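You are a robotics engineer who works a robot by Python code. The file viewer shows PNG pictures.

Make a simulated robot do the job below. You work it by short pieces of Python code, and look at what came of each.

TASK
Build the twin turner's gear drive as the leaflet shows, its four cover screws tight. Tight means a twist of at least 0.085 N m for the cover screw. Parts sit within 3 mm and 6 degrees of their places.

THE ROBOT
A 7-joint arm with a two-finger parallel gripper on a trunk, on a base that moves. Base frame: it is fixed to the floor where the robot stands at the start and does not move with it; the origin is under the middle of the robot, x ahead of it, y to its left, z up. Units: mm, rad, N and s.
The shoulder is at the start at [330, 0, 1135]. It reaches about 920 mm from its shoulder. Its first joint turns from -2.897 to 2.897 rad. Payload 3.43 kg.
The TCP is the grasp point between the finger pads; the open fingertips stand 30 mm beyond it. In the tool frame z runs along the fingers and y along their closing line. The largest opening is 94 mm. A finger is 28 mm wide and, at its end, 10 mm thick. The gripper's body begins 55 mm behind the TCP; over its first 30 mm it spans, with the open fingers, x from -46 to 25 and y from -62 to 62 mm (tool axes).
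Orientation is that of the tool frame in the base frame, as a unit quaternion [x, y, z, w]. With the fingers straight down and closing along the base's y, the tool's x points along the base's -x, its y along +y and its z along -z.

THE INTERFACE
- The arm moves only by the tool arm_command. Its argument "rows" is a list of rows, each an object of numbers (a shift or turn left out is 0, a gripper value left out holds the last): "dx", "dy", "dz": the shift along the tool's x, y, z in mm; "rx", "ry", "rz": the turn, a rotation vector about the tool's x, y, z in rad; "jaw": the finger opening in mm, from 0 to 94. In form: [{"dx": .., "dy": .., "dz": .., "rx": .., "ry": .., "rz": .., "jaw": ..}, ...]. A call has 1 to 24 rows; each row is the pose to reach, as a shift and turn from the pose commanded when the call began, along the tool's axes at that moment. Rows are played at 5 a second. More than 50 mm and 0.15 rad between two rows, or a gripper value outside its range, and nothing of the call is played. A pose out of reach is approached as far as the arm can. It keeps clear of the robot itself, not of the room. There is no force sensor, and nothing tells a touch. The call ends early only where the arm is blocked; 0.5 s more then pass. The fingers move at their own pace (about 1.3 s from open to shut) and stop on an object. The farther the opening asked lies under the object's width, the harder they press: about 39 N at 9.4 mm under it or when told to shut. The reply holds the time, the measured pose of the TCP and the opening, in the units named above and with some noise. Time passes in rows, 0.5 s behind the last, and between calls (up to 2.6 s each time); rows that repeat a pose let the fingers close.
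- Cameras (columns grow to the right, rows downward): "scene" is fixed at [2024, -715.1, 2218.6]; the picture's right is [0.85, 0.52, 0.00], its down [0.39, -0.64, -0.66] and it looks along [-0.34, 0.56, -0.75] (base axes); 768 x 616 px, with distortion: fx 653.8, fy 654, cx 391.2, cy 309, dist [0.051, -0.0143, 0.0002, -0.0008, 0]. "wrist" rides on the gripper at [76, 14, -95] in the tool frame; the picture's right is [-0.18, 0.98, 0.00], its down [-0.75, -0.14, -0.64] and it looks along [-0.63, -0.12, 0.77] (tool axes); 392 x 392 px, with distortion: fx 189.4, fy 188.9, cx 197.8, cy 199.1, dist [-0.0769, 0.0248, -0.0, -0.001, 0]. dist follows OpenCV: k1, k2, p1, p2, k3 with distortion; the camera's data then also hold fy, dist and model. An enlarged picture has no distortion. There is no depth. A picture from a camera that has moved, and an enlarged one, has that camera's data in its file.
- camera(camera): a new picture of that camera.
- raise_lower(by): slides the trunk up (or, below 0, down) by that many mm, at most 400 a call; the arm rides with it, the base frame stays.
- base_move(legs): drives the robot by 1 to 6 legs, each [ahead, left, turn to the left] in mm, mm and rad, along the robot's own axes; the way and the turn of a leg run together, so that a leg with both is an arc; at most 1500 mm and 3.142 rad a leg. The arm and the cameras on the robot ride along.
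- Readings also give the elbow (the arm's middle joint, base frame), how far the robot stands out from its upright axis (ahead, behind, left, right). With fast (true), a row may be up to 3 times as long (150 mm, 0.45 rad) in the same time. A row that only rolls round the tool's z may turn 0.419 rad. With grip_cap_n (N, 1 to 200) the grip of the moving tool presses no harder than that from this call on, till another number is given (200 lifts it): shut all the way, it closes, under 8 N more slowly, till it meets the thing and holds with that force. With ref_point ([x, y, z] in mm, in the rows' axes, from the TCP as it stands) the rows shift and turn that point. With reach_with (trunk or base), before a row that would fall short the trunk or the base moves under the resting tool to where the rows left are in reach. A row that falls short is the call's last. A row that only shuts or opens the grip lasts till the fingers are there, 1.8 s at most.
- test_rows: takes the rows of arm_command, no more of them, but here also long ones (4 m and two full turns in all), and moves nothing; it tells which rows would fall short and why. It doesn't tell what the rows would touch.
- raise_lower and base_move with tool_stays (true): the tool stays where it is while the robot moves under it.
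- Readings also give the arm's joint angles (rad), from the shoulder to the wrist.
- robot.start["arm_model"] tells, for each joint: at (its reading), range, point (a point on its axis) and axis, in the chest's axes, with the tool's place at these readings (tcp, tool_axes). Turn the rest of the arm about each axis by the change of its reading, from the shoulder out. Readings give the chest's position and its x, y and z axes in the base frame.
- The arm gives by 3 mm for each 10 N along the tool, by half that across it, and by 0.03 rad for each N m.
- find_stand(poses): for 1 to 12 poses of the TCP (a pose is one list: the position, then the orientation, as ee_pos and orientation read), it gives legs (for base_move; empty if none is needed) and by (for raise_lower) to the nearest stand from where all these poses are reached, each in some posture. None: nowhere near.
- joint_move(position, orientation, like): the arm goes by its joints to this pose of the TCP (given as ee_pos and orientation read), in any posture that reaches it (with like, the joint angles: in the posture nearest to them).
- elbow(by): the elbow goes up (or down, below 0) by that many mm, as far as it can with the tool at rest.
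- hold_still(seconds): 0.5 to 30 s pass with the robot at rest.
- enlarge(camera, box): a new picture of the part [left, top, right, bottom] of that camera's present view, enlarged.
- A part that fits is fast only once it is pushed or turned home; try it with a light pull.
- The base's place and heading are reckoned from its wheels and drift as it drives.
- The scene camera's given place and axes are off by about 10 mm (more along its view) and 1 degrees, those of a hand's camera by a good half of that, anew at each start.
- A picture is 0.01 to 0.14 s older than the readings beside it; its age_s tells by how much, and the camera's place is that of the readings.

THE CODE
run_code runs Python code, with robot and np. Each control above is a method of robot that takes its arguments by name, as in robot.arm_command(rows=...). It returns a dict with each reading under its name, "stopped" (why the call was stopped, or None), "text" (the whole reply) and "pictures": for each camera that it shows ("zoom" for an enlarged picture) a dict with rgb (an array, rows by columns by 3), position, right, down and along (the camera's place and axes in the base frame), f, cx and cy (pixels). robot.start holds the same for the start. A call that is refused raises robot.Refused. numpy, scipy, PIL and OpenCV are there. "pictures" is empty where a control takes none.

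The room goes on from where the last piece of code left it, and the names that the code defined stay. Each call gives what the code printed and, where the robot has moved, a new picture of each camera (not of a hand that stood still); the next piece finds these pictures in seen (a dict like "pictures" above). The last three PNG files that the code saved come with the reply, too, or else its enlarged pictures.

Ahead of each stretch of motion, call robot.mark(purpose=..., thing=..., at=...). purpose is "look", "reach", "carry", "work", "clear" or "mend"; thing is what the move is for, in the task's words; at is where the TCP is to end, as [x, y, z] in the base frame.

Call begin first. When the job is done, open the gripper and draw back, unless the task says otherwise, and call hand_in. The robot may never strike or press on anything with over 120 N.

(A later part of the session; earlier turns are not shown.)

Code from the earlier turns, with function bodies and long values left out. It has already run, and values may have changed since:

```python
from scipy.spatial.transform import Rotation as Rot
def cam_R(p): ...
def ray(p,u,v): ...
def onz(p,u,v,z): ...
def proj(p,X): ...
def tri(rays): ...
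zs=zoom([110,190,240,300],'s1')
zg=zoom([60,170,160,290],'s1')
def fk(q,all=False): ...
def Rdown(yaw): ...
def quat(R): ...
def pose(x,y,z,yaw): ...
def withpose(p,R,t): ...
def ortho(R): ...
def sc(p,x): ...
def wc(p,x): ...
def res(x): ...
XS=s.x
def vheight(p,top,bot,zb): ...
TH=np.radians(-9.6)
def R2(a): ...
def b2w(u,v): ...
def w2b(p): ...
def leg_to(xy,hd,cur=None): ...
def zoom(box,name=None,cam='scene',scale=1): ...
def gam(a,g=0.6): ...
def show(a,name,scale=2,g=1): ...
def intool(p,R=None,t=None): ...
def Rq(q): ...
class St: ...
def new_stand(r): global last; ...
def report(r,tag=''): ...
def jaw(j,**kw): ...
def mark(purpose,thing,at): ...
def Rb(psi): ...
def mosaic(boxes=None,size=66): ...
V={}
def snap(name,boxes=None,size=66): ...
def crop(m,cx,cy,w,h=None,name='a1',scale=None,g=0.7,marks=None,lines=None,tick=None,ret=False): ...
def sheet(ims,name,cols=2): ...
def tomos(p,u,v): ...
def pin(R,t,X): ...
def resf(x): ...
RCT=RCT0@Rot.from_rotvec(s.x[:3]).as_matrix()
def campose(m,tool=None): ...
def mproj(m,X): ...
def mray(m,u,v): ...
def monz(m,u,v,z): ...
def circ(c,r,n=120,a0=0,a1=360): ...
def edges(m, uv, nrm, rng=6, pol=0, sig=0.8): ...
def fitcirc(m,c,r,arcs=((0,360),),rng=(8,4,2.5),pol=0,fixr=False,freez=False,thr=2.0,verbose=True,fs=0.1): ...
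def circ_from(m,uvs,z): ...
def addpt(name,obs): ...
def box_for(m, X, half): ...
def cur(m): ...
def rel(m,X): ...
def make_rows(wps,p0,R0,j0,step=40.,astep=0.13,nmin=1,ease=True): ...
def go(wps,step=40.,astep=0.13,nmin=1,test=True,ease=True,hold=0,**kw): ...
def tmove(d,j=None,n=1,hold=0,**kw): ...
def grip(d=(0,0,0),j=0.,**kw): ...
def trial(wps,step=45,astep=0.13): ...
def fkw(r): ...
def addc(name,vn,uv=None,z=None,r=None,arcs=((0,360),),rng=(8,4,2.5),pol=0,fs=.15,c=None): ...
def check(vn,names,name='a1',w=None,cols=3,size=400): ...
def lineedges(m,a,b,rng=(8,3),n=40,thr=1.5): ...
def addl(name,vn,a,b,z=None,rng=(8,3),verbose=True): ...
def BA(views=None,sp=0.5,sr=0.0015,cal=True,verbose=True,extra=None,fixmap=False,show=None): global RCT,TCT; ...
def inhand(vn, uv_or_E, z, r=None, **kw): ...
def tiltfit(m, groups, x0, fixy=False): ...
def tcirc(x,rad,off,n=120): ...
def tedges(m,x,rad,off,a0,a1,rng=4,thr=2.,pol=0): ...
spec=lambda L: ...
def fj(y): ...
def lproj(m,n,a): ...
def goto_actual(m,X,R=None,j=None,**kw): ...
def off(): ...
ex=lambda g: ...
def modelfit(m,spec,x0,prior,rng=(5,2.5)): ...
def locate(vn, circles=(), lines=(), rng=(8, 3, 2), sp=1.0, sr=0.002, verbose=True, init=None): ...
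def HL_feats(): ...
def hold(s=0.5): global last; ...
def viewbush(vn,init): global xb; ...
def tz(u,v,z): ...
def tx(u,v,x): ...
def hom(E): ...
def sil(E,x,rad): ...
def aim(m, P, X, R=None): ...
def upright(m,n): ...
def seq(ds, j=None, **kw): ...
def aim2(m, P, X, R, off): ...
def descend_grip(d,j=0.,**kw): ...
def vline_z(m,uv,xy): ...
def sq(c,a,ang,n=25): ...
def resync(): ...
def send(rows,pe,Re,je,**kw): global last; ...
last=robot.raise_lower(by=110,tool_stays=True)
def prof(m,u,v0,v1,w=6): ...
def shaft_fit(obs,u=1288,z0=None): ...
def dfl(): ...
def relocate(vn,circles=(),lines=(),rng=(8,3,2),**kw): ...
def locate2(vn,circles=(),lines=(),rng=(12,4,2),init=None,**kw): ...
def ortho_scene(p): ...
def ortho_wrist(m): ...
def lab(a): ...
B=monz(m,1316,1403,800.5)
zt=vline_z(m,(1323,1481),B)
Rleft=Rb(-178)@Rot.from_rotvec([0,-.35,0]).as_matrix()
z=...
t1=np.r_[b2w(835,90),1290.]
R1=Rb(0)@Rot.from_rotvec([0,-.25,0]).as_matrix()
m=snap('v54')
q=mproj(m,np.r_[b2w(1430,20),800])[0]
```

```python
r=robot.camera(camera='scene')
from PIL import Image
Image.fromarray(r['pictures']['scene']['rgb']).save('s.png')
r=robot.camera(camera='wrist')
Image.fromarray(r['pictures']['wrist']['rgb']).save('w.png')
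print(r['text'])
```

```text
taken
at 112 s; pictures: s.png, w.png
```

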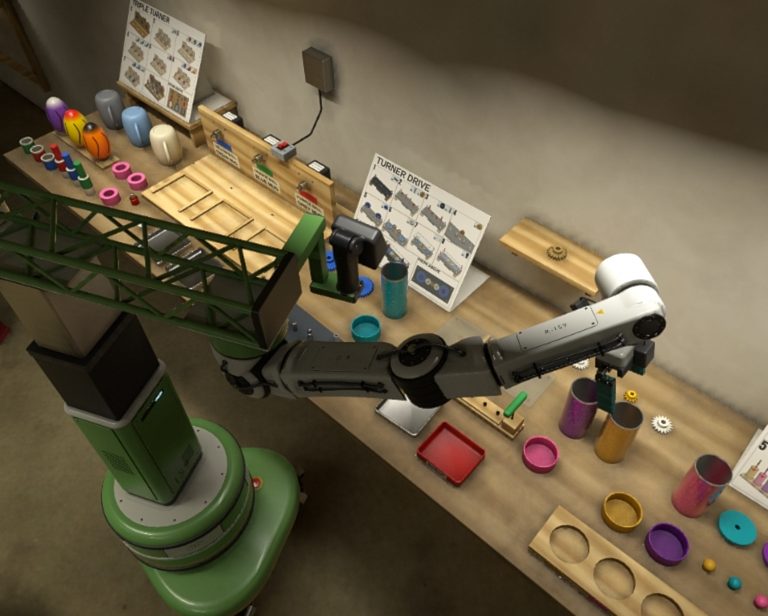

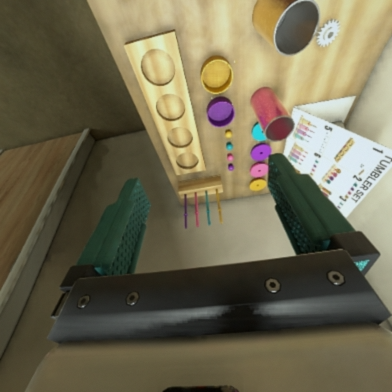

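```python
print(list(V.keys()))
for k,m in V.items():
    try: print(k,m.get('stand'),np.round(m['fk'][0]),np.round(w2b(m['fk'][0])), m['rgb'].shape)
    except Exception as e: print(k,e)
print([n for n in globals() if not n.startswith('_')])
show(robot.start['pictures']['scene']['rgb'],'a0',2)
zoom([350,145,500,310],'a1')
```

```text
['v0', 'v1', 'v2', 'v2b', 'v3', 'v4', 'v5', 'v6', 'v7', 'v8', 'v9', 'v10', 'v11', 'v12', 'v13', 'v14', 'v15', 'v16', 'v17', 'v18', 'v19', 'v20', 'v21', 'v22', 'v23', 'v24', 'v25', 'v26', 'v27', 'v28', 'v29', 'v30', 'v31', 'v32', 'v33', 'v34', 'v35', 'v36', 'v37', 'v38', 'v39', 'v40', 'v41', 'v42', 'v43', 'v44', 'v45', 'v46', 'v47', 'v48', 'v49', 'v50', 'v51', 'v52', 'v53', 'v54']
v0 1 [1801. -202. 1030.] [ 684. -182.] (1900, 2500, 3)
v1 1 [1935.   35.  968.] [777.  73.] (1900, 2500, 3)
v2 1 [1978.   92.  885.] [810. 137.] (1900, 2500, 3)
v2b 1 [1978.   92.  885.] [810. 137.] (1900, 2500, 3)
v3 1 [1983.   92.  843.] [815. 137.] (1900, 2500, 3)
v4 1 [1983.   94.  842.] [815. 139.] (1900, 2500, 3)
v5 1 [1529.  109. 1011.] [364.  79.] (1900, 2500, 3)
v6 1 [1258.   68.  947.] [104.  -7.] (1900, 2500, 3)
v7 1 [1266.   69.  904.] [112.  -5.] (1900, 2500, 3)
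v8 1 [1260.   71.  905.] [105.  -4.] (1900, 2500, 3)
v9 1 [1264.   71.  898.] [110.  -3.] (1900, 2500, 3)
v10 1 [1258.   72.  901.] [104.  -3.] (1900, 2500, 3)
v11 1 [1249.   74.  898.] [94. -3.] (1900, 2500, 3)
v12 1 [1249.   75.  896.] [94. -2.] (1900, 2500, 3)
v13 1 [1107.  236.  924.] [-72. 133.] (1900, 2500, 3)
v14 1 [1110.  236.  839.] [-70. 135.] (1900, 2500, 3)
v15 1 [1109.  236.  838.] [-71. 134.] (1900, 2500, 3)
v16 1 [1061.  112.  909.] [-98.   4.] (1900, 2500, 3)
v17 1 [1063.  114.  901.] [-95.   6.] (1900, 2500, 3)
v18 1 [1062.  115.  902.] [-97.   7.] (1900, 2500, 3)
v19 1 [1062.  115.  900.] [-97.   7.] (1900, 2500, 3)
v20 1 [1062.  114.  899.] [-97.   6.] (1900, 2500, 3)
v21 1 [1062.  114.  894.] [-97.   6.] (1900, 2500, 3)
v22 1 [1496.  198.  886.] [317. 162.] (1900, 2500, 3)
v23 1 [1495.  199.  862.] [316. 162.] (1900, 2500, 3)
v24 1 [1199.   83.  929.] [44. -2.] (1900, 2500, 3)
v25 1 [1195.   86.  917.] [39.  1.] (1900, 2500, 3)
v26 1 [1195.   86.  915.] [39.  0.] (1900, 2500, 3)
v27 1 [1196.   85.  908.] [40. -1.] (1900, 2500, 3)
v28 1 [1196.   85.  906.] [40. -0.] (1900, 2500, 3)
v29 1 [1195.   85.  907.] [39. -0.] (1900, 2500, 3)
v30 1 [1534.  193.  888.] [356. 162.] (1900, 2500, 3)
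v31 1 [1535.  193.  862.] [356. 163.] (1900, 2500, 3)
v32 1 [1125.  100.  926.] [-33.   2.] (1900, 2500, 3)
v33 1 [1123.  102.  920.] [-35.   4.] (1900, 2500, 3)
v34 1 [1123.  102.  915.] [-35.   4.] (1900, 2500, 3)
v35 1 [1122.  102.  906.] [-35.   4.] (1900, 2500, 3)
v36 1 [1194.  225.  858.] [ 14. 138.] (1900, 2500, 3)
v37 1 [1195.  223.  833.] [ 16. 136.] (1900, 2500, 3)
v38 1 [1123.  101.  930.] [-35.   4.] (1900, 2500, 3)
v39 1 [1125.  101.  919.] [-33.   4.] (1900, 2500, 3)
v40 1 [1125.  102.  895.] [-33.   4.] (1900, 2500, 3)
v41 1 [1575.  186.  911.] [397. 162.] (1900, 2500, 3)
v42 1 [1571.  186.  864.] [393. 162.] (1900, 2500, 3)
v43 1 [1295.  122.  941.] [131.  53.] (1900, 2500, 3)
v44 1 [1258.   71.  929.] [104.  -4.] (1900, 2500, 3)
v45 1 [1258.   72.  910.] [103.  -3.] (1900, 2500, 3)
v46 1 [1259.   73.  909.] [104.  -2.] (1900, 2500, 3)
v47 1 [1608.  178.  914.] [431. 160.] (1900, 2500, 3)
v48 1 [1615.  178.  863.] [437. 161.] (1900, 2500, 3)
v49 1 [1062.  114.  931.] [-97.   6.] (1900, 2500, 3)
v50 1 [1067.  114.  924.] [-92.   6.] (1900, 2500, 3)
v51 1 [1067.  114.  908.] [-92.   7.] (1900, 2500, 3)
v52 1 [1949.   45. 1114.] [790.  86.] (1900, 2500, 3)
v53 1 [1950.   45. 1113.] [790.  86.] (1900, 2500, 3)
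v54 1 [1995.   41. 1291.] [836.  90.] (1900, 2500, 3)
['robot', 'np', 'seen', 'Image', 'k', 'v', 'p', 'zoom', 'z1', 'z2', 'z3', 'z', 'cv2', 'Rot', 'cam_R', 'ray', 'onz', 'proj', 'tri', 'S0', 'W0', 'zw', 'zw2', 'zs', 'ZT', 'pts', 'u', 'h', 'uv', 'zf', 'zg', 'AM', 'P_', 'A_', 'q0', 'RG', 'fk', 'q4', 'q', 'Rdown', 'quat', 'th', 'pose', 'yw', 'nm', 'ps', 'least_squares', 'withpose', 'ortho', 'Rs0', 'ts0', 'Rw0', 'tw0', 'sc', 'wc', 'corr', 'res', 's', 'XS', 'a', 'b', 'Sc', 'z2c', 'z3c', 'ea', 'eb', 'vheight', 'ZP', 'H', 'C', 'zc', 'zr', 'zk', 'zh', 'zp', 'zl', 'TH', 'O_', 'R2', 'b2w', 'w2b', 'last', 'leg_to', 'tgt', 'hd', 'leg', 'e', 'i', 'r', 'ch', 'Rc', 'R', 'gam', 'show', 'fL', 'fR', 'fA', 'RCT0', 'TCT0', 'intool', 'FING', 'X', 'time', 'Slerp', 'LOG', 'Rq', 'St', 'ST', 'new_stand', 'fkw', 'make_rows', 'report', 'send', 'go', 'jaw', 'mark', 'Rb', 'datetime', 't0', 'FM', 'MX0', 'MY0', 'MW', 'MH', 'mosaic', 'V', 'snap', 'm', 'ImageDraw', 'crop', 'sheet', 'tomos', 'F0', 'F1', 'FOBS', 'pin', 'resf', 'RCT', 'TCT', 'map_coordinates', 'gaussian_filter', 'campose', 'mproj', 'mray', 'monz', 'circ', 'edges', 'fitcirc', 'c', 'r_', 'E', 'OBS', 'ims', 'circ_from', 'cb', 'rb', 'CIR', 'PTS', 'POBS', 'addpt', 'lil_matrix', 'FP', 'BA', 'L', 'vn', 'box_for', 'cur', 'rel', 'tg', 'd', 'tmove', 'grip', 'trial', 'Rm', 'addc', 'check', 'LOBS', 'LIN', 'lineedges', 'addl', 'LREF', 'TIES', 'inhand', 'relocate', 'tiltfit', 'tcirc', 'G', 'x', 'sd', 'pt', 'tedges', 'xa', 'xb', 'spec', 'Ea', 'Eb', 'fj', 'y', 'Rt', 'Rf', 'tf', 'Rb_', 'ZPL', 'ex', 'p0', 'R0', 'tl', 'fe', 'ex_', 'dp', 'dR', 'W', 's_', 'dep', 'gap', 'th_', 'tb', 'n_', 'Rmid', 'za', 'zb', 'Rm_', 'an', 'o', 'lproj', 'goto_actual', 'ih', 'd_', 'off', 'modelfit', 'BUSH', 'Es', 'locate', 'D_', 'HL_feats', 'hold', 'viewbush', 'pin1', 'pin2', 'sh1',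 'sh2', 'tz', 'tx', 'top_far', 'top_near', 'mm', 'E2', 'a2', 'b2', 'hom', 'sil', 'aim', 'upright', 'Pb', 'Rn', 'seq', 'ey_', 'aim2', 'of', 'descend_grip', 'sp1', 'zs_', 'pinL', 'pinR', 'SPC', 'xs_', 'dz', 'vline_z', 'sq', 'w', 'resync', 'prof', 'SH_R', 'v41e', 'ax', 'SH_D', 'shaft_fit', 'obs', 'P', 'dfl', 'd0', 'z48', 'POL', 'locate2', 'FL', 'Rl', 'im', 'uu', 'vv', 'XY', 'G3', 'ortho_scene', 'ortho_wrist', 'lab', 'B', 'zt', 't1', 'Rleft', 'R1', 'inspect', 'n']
at 112 s; pictures: a0.png, a1.png
```

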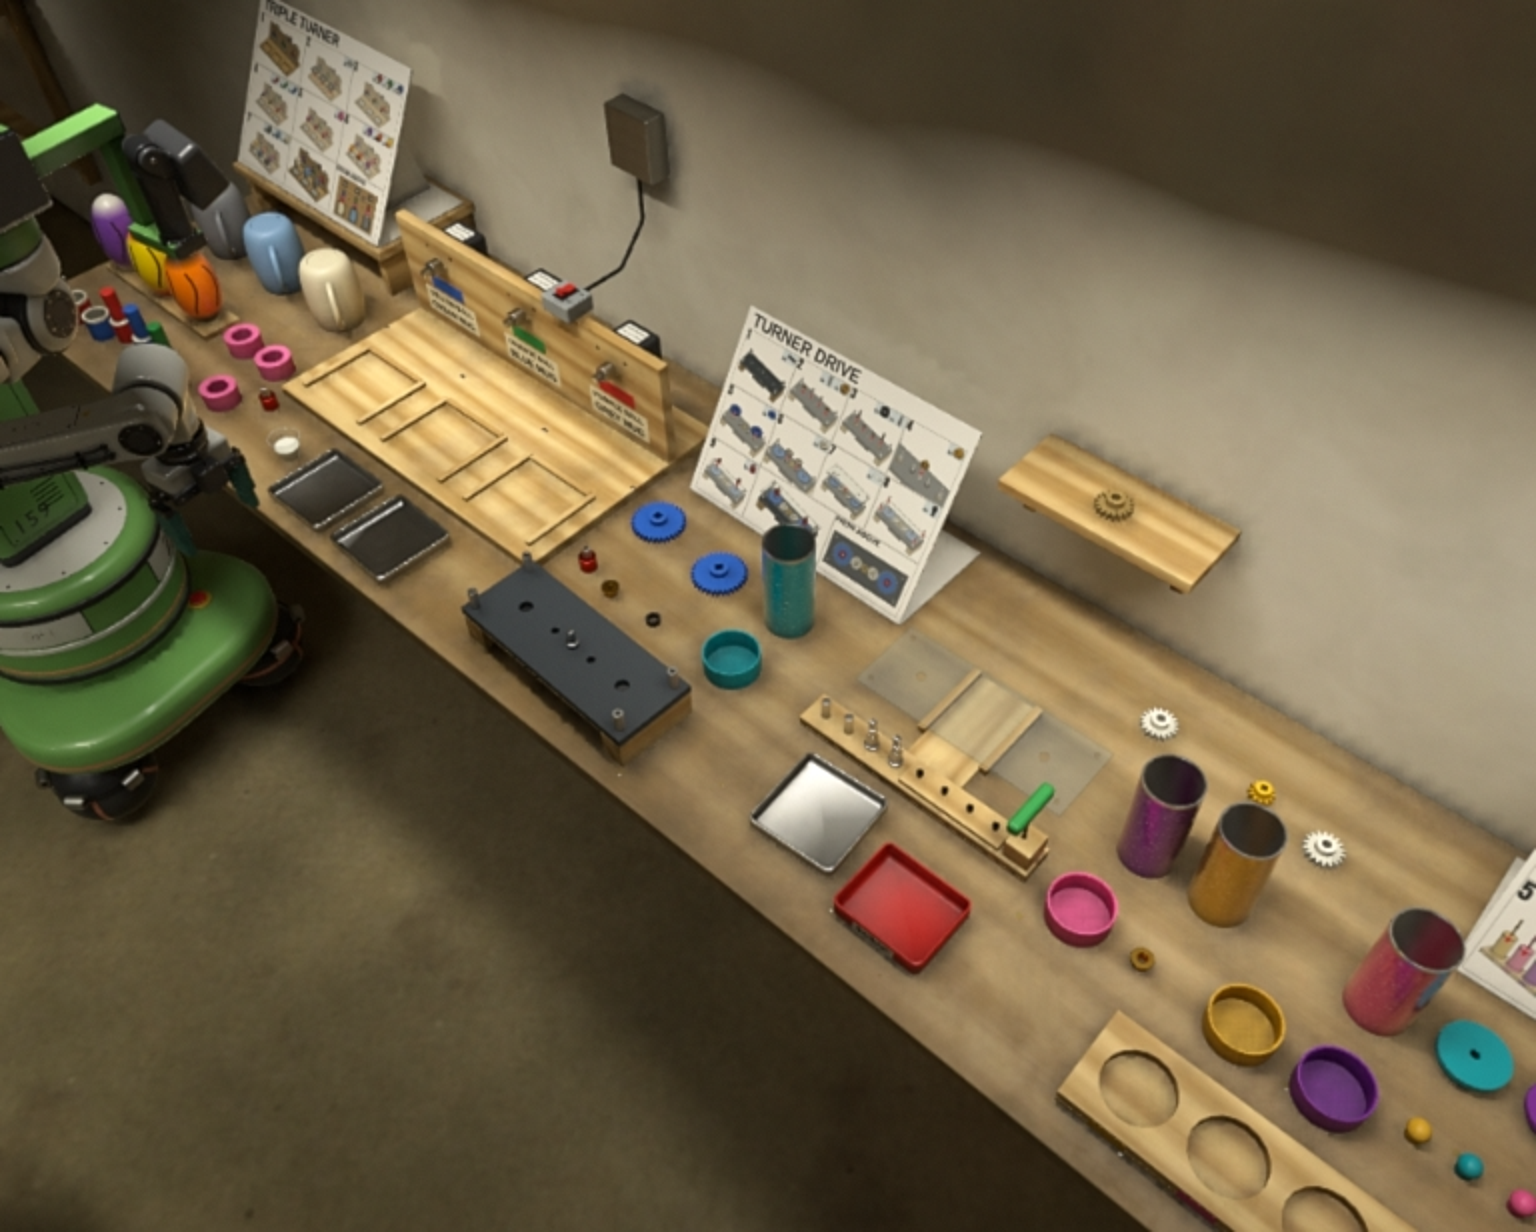

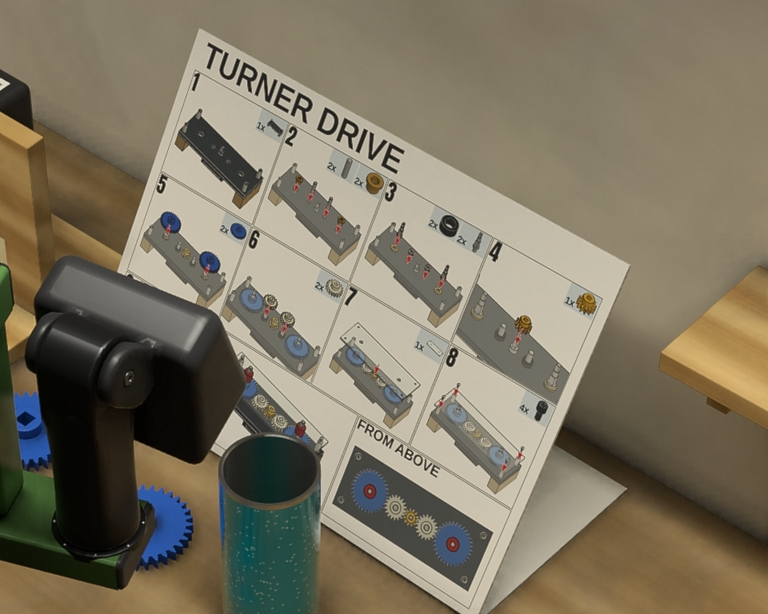

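```python
show(V['v54']['rgb'],'a0',0.5,0.7)
zoom([0,110,130,270],'a1',cam='scene')
zoom([0,110,130,340],'a2',cam='wrist')
```

```text
at 112 s; pictures: a0.png, a1.png, a2.png
```

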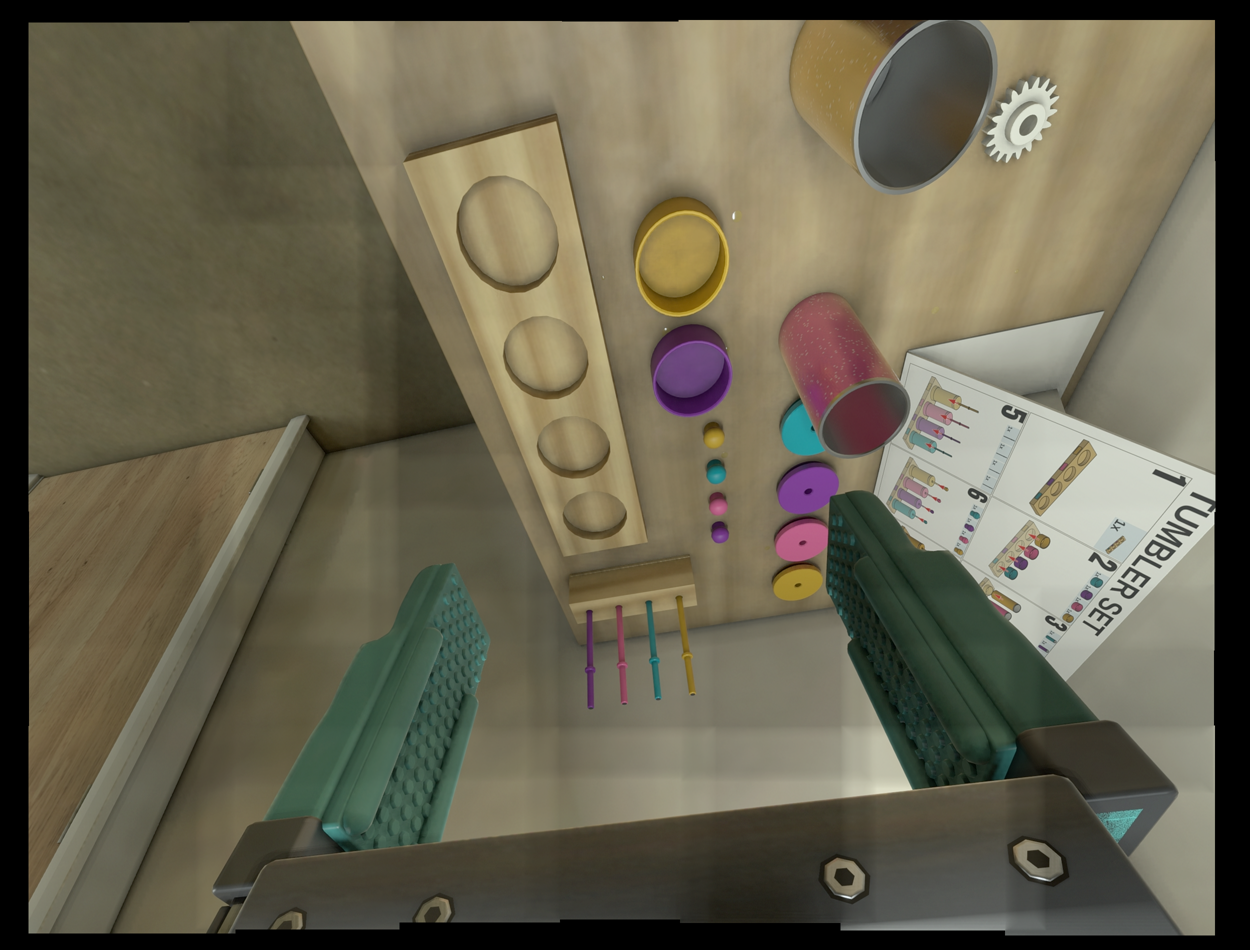

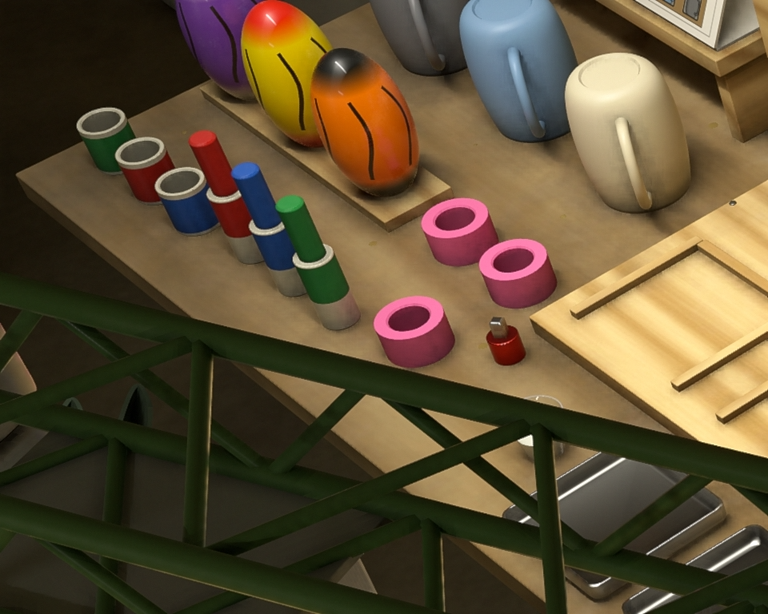

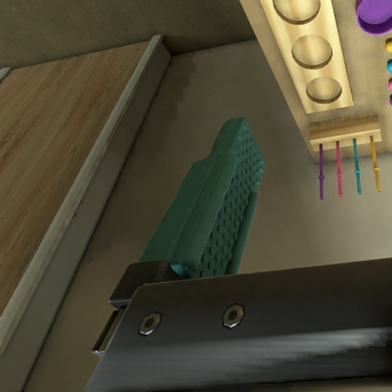

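```python
p=zoom([130,130,290,258],None);show(p['rgb'],'a0',1.4,0.7)
p=zoom([120,200,280,328],None);show(p['rgb'],'a1',1.4,0.6)
p=zoom([0,280,420,616],None);show(p['rgb'],'a2',1.4,0.5)
for n in ['z1','z2','z3','zs','zf','zg','zc','zr','zk','zh','zp','zl','zt','zw','zw2','z48']:
    o=globals()[n]
    if isinstance(o,dict) and 'rgb' in o: print(n,o['rgb'].shape,round(o['f']),round(o['cx']),round(o['cy']),np.round(o['position']))
```

```text
z1 (614, 768, 3) 2370 280 592 [2024. -715. 2219.]
z2 (614, 768, 3) 2513 695 284 [2024. -715. 2219.]
z3 (614, 768, 3) 2518 62 34 [2024. -715. 2219.]
zs (614, 768, 3) 3670 1588 665 [2024. -715. 2219.]
zf (392, 392, 3) 206 169 161 [ 656.  -63. 1122.]
zg (614, 768, 3) 3374 1819 711 [2024. -715. 2219.]
zc (614, 768, 3) 3724 -192 -6 [2024. -715. 2219.]
zr (614, 768, 3) 6279 -36 -249 [2024. -715. 2219.]
zk (614, 768, 3) 6298 -614 -663 [2024. -715. 2219.]
zh (614, 768, 3) 6282 1402 182 [2024. -715. 2219.]
zp (614, 768, 3) 7182 1247 516 [2024. -715. 2219.]
zl (614, 768, 3) 6285 -133 1190 [2024. -715. 2219.]
zw (392, 392, 3) 457 -122 513 [ 656.  -63. 1122.]
zw2 (392, 392, 3) 463 -128 76 [ 656.  -63. 1122.]
at 112 s; pictures: a0.png, a1.png, a2.png
```

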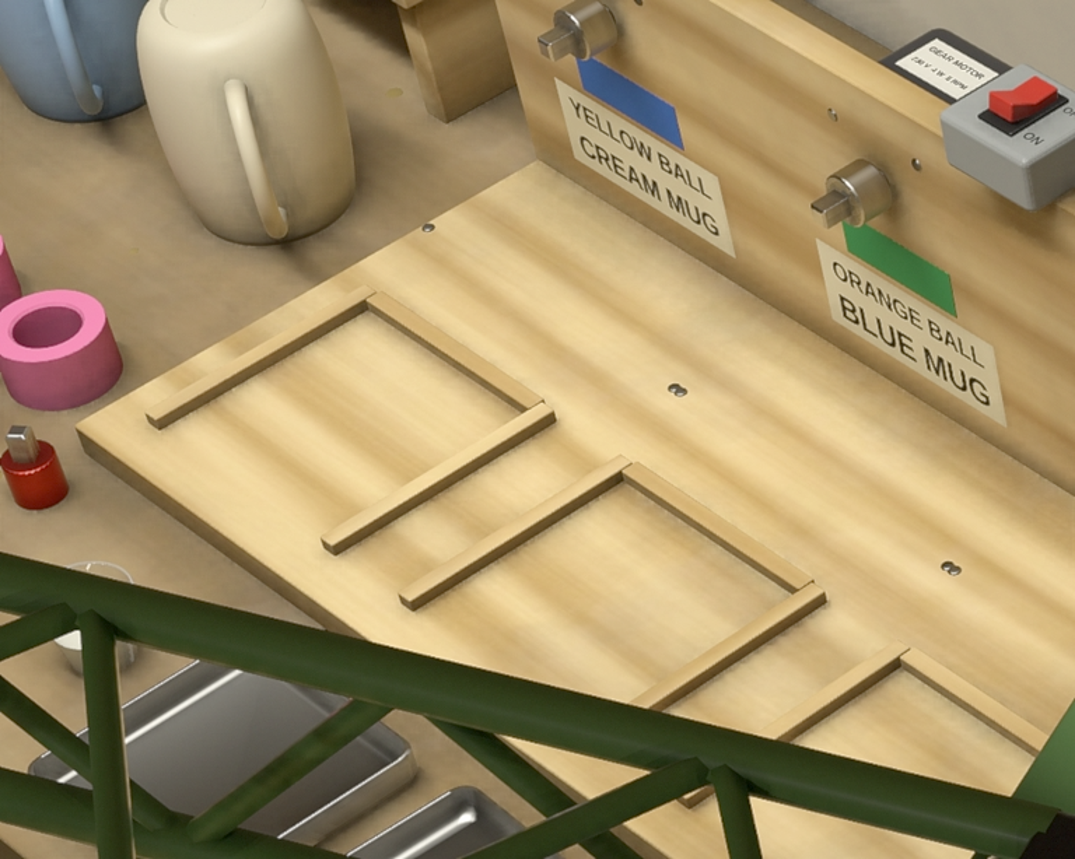

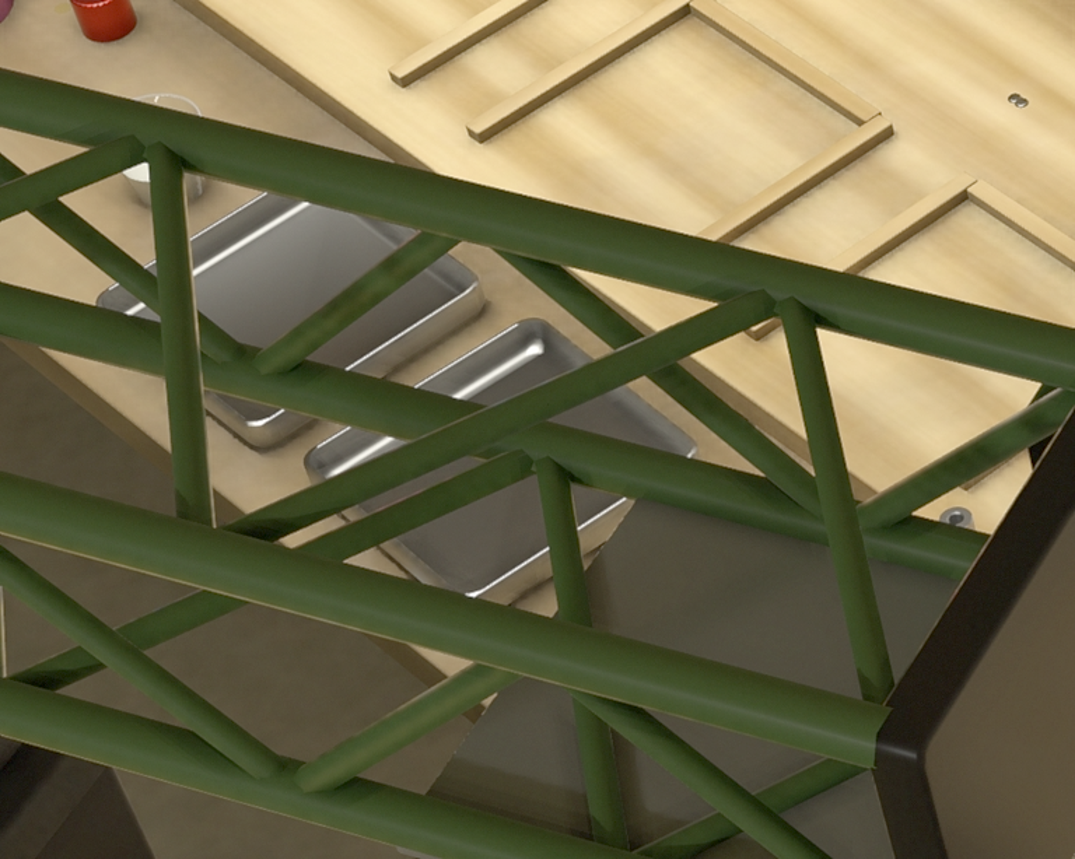

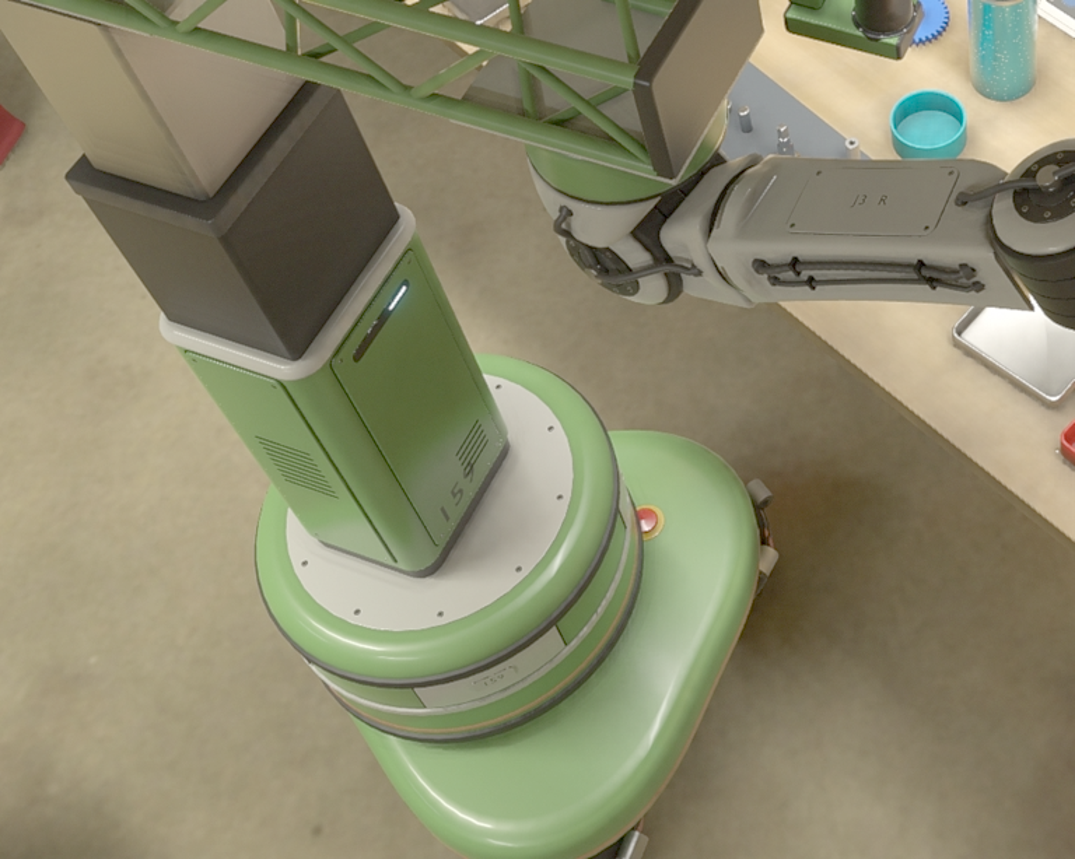

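```python
show(robot.start['pictures']['wrist']['rgb'],'a0',2.5,0.7)
show(zg['rgb'],'a1',1.4,0.7)
show(zs['rgb'],'a2',1.4,0.7)
print(last['text'])
```

```text
time: 111.7
ee_pos: [1994.6, 40.1, 1290.7]
orientation: [0.083, 0.989, -0.01, 0.125]
grip_width: 94.1
joint angles: [0.185, 1.99, -1.456, 0.602, -1.609, 1.806, -2.337]
elbow: [1725.7, -166.3, 1368.5]
joints allow a turn about the tool's z of: [5.236, -0.524]
trunk travel left (down, up): [-406.0, 204.0]
robot x, y, heading: [1071.1, -282.8, 0.222]
stands out: [1016.0, 450.0, 324.0, 331.0]
chest position: [1392.9, -217.0, 1210.8]
chest axes: [[0.9751, 0.2217, -0.0003], [-0.2217, 0.9751, 0.0], [0.0003, 0.0001, 1.0]]
at 112 s; pictures: a0.png, a1.png, a2.png
```

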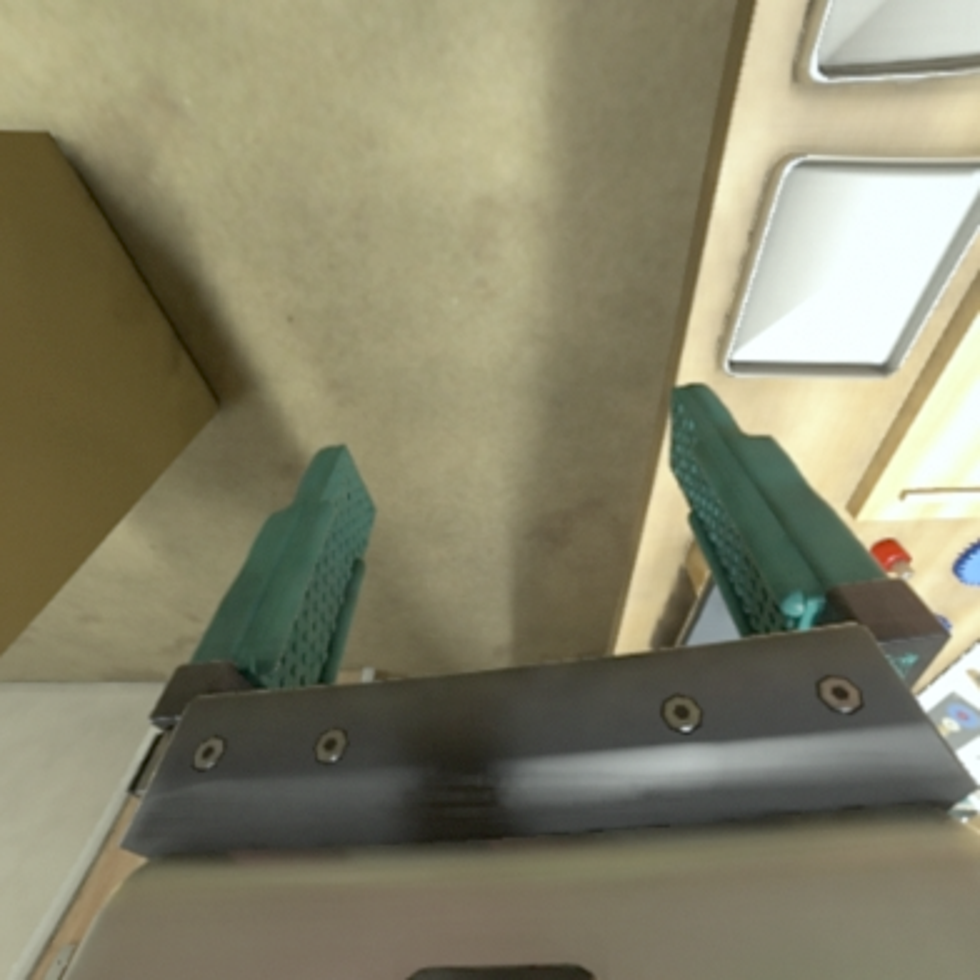

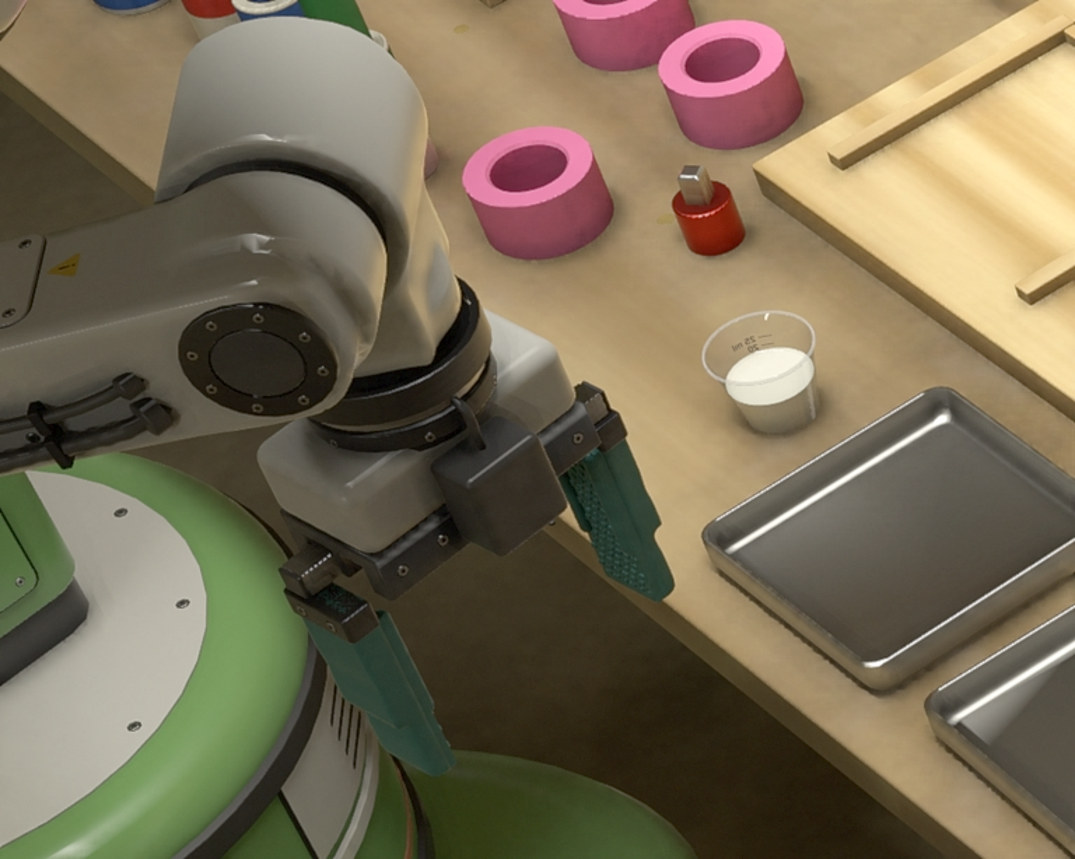

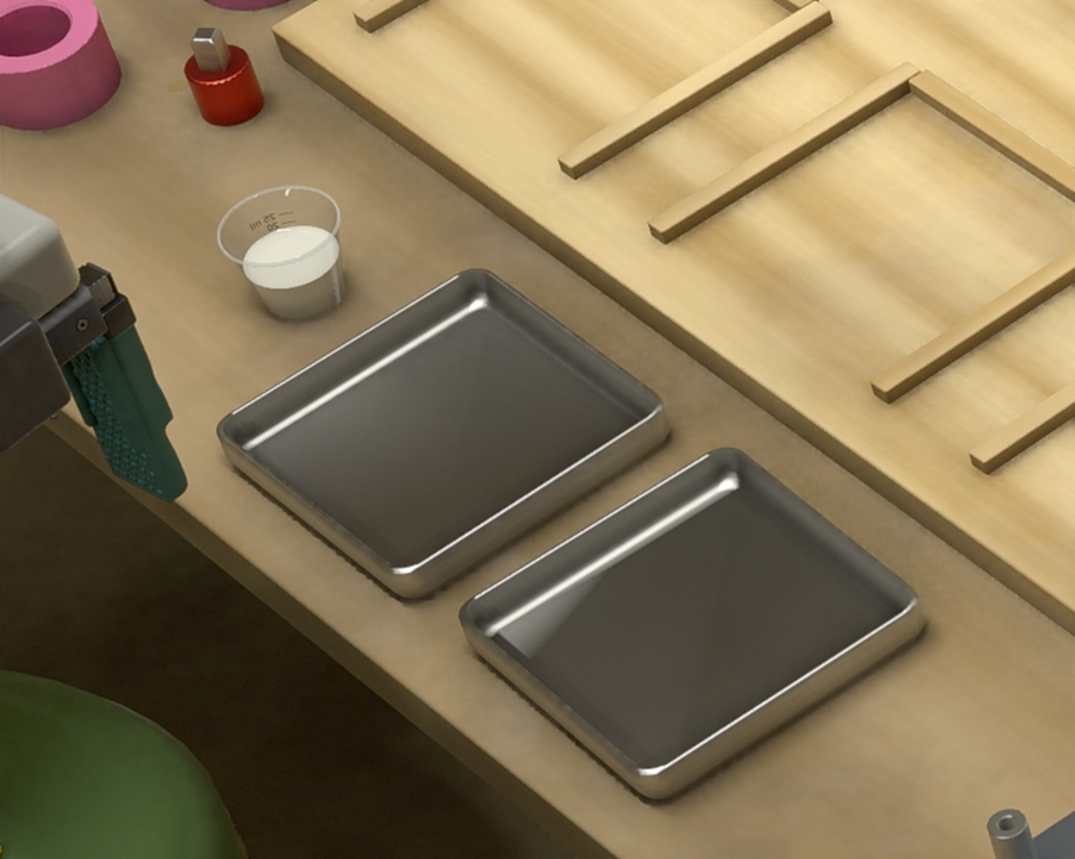

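```python
a=robot.start['pictures']['scene']['rgb'][30:190,0:160]
show(a,'a0',5,0.6)
r=robot.camera(camera='scene');Snow=r['pictures']['scene']
show(Snow['rgb'][180:340,240:400],'a1',5,0.6)
```

```text
at 112 s; pictures: a0.png, a1.png
```

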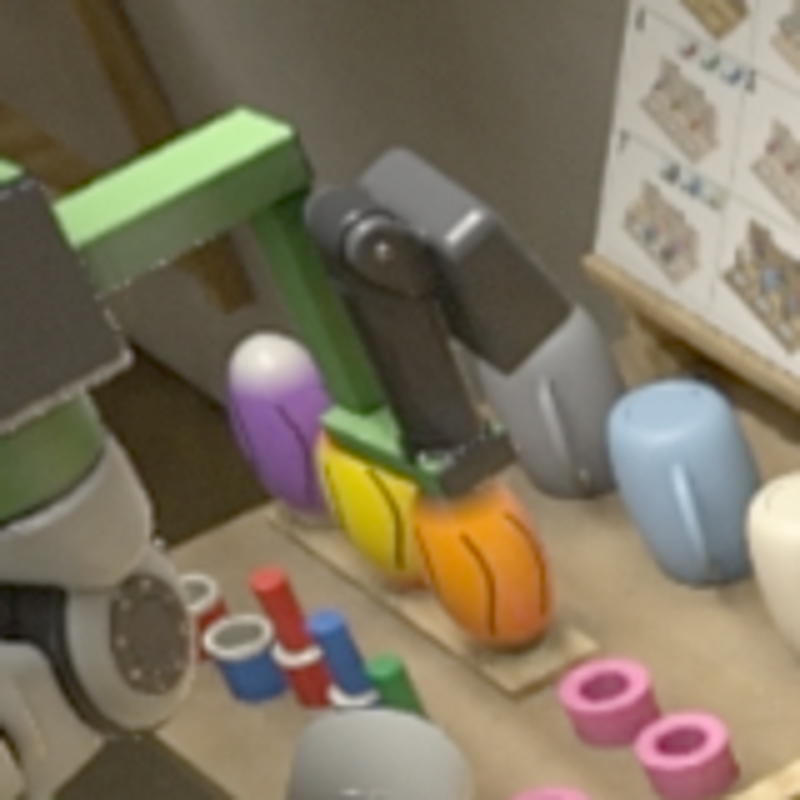

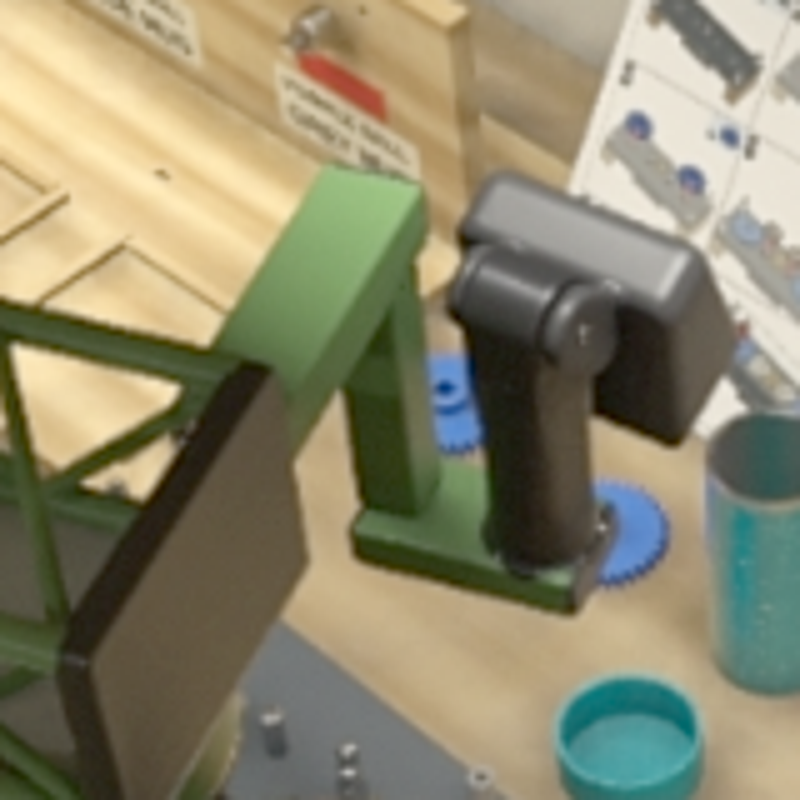

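```python
S0c=sc(robot.start['pictures']['scene'],XS);S1c=sc(Snow,XS)
ch0=np.array(robot.start['chest position']);Rc0=np.array(robot.start['chest axes']).T
ch1=np.array(last['chest position']);Rc1=np.array(last['chest axes']).T
print(ch0,ch1)
def inchest(S,u,v,ch,Rc):
    o,r=ray(S,u,v);return Rc.T@(o-ch),Rc.T@r
for nm,a,b in [('bar top back',(243,108),(330,165)),('bar top front',(296,127),(422,183)),('hinge',(383,250),(585,332)),('foot near bottom',(440,497),(575,615)),('foot back',(325,415),(355,520)),('head low',(510,372),(680,445)),('head top',(478,215),(685,262))]:
    X,e=tri([inchest(S0c,a[0]/5-0.4,30+a[1]/5-0.4,ch0,Rc0),inchest(S1c,240+b[0]/5-0.4,180+b[1]/5-0.4,ch1,Rc1)]);print(nm,X.round(),np.round(e,1))
for nm,uv,z in [('red floor',(3,335),0),('wall foot a',(27,100),0),('wall foot b',(45,112),0),('bench corner',(3,154),800),('riser L',(117,82),900),('cream mug',(170,162),800),('grey mug',(113,126),800),('blue mug',(140,143),800),('purple ball',(62,132),815),('orange',(100,157),815)]:
    X=onz(S1c,*uv,z);print(nm,X.round(),w2b(X).round())
```

```text
[ 329.4   -1.2 1133.9] [1392.9 -217.  1210.8]
bar top back [ 33. 201. 220.] [5. 5.]
bar top front [ 68. 205. 218.] [4.9 4.9]
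hinge [139. 184. 182.] [3.7 3.7]
foot near bottom [137. 161.  47.] [2.7 2.7]
foot back [ 39. 171.  59.] [3.4 3.4]
head low [164. 211. 106.] [4. 4.]
head top [162. 228. 187.] [4.7 4.7]
red floor [-383.  -95.    0.] [-1487.  -442.]
wall foot a [-1862.  1180.     0.] [-3158.   569.]
wall foot b [-1662.  1150.     0.] [-2956.   573.]
bench corner [-236.  218.  800.] [-1394.  -108.]
riser L [-110.  674.  900.] [-1346.   363.]
cream mug [298. 501. 800.] [-914.  260.]
grey mug [-44. 550. 800.] [-1260.   252.]
blue mug [123. 526. 800.] [-1092.   256.]
purple ball [-149.  410.  815.] [-1340.    96.]
orange [ 87. 378. 815.] [-1102.   103.]
at 112 s; pictures: none, as the robot has not moved
```

```python
p=zoom([0,290,100,370],None);show(p['rgb'],'a0',1,0.5)
def W3(u,v,z): return np.r_[b2w(u,v),z]
def tilt(R,a,ax='y'): return R@Rot.from_euler(ax,a).as_matrix()
hdg=np.degrees(last['robot x, y, heading'][2]-TH);print('heading in bench',hdg)
for hf in (75,90,105):
  for d,az,z in ((480,10,1260),(450,20,1230),(520,25,1230)):
    P=ch1+Rc1@np.array([d*np.cos(np.radians(az)),d*np.sin(np.radians(az)),z-ch1[2]])
    print(hf,d,az,z,w2b(P).round(),trial((P,Rb(-(hf-hdg))))[:200])
```

```text
heading in bench 22.319663051904275
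75 480 10 1260 [690.  -8.] every row is in reach
75 450 20 1230 [617.  38.] every row is in reach
75 520 25 1230 [637. 118.] every row is in reach
90 480 10 1260 [690.  -8.] every row is in reach
90 450 20 1230 [617.  38.] every row is in reach
90 520 25 1230 [637. 118.] every row is in reach
105 480 10 1260 [690.  -8.] every row is in reach
105 450 20 1230 [617.  38.] every row is in reach
105 520 25 1230 [637. 118.] every row is in reach
at 112 s; pictures: scene, wrist, a0.png
```

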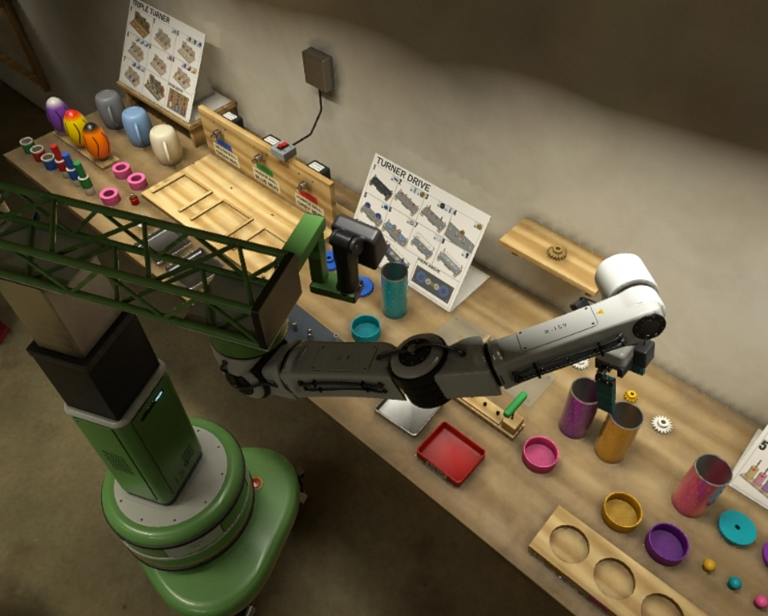

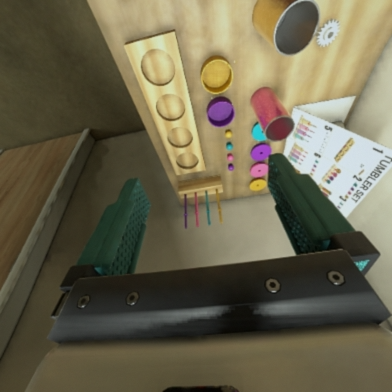

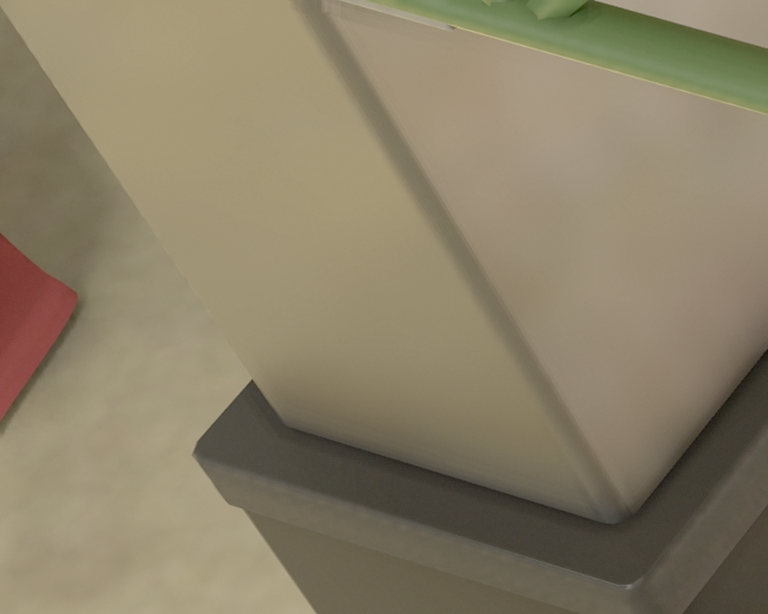

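```python
HF=105.
P=ch1+Rc1@np.array([480*np.cos(np.radians(25)),480*np.sin(np.radians(25)),1240-ch1[2]])
Rl=tilt(Rb(-(HF-hdg)),0.12)
print('cam look',(Rl@RCT)[:,2].round(2), 'tool z',Rl[:,2].round(2))
print(trial((P,Rl)))
x0=np.array(last['robot x, y, heading']);b0=w2b(x0);print(b0)
legs=[];c_=tuple(x0)
for f in (1/3,2/3,1):
    xy=b2w(*(b0+(np.array([-800,-405])-b0)*f));h_=x0[2]+(TH+np.radians(HF)-x0[2])*f
    legs.append(leg_to(xy,h_,c_));c_=(xy[0],xy[1],h_)
print(np.round(legs,2))
endP=np.r_[np.array(c_[:2])+R2(c_[2])@np.array([330+435,203]),1240];print(w2b(endP))
mark('look','second black spacer',endP)
go((P,Rl,None),step=45,astep=0.14)
m=snap('v55');show(m['rgb'],'a0',0.45,0.7)
```

```text
cam look [-0.14 -0.52 -0.84] tool z [ 0.    0.12 -0.99]
every row is in reach
[ -21.7  -383.79]
[[-215.86  148.57    0.48]
 [-122.62  231.59    0.48]
 [  -1.56  262.04    0.48]]
[-1194.08   281.39]
 t=114.6 stopped=None fk=[1772.32   76.22 1238.95] ee=[1772.5, 76.1, 1239.1] fk-cmd=[ 0.19 -1.04 -0.92] rot(mrad,tool)=[ 2.28 -1.3   1.83] grip=94.1 q=[0.442, 1.866, -1.258, 1.511, -1.26, 1.77, -0.138] trunk=[-406.0, 204.0]
at 115 s; pictures: scene, wrist, a0.png
```

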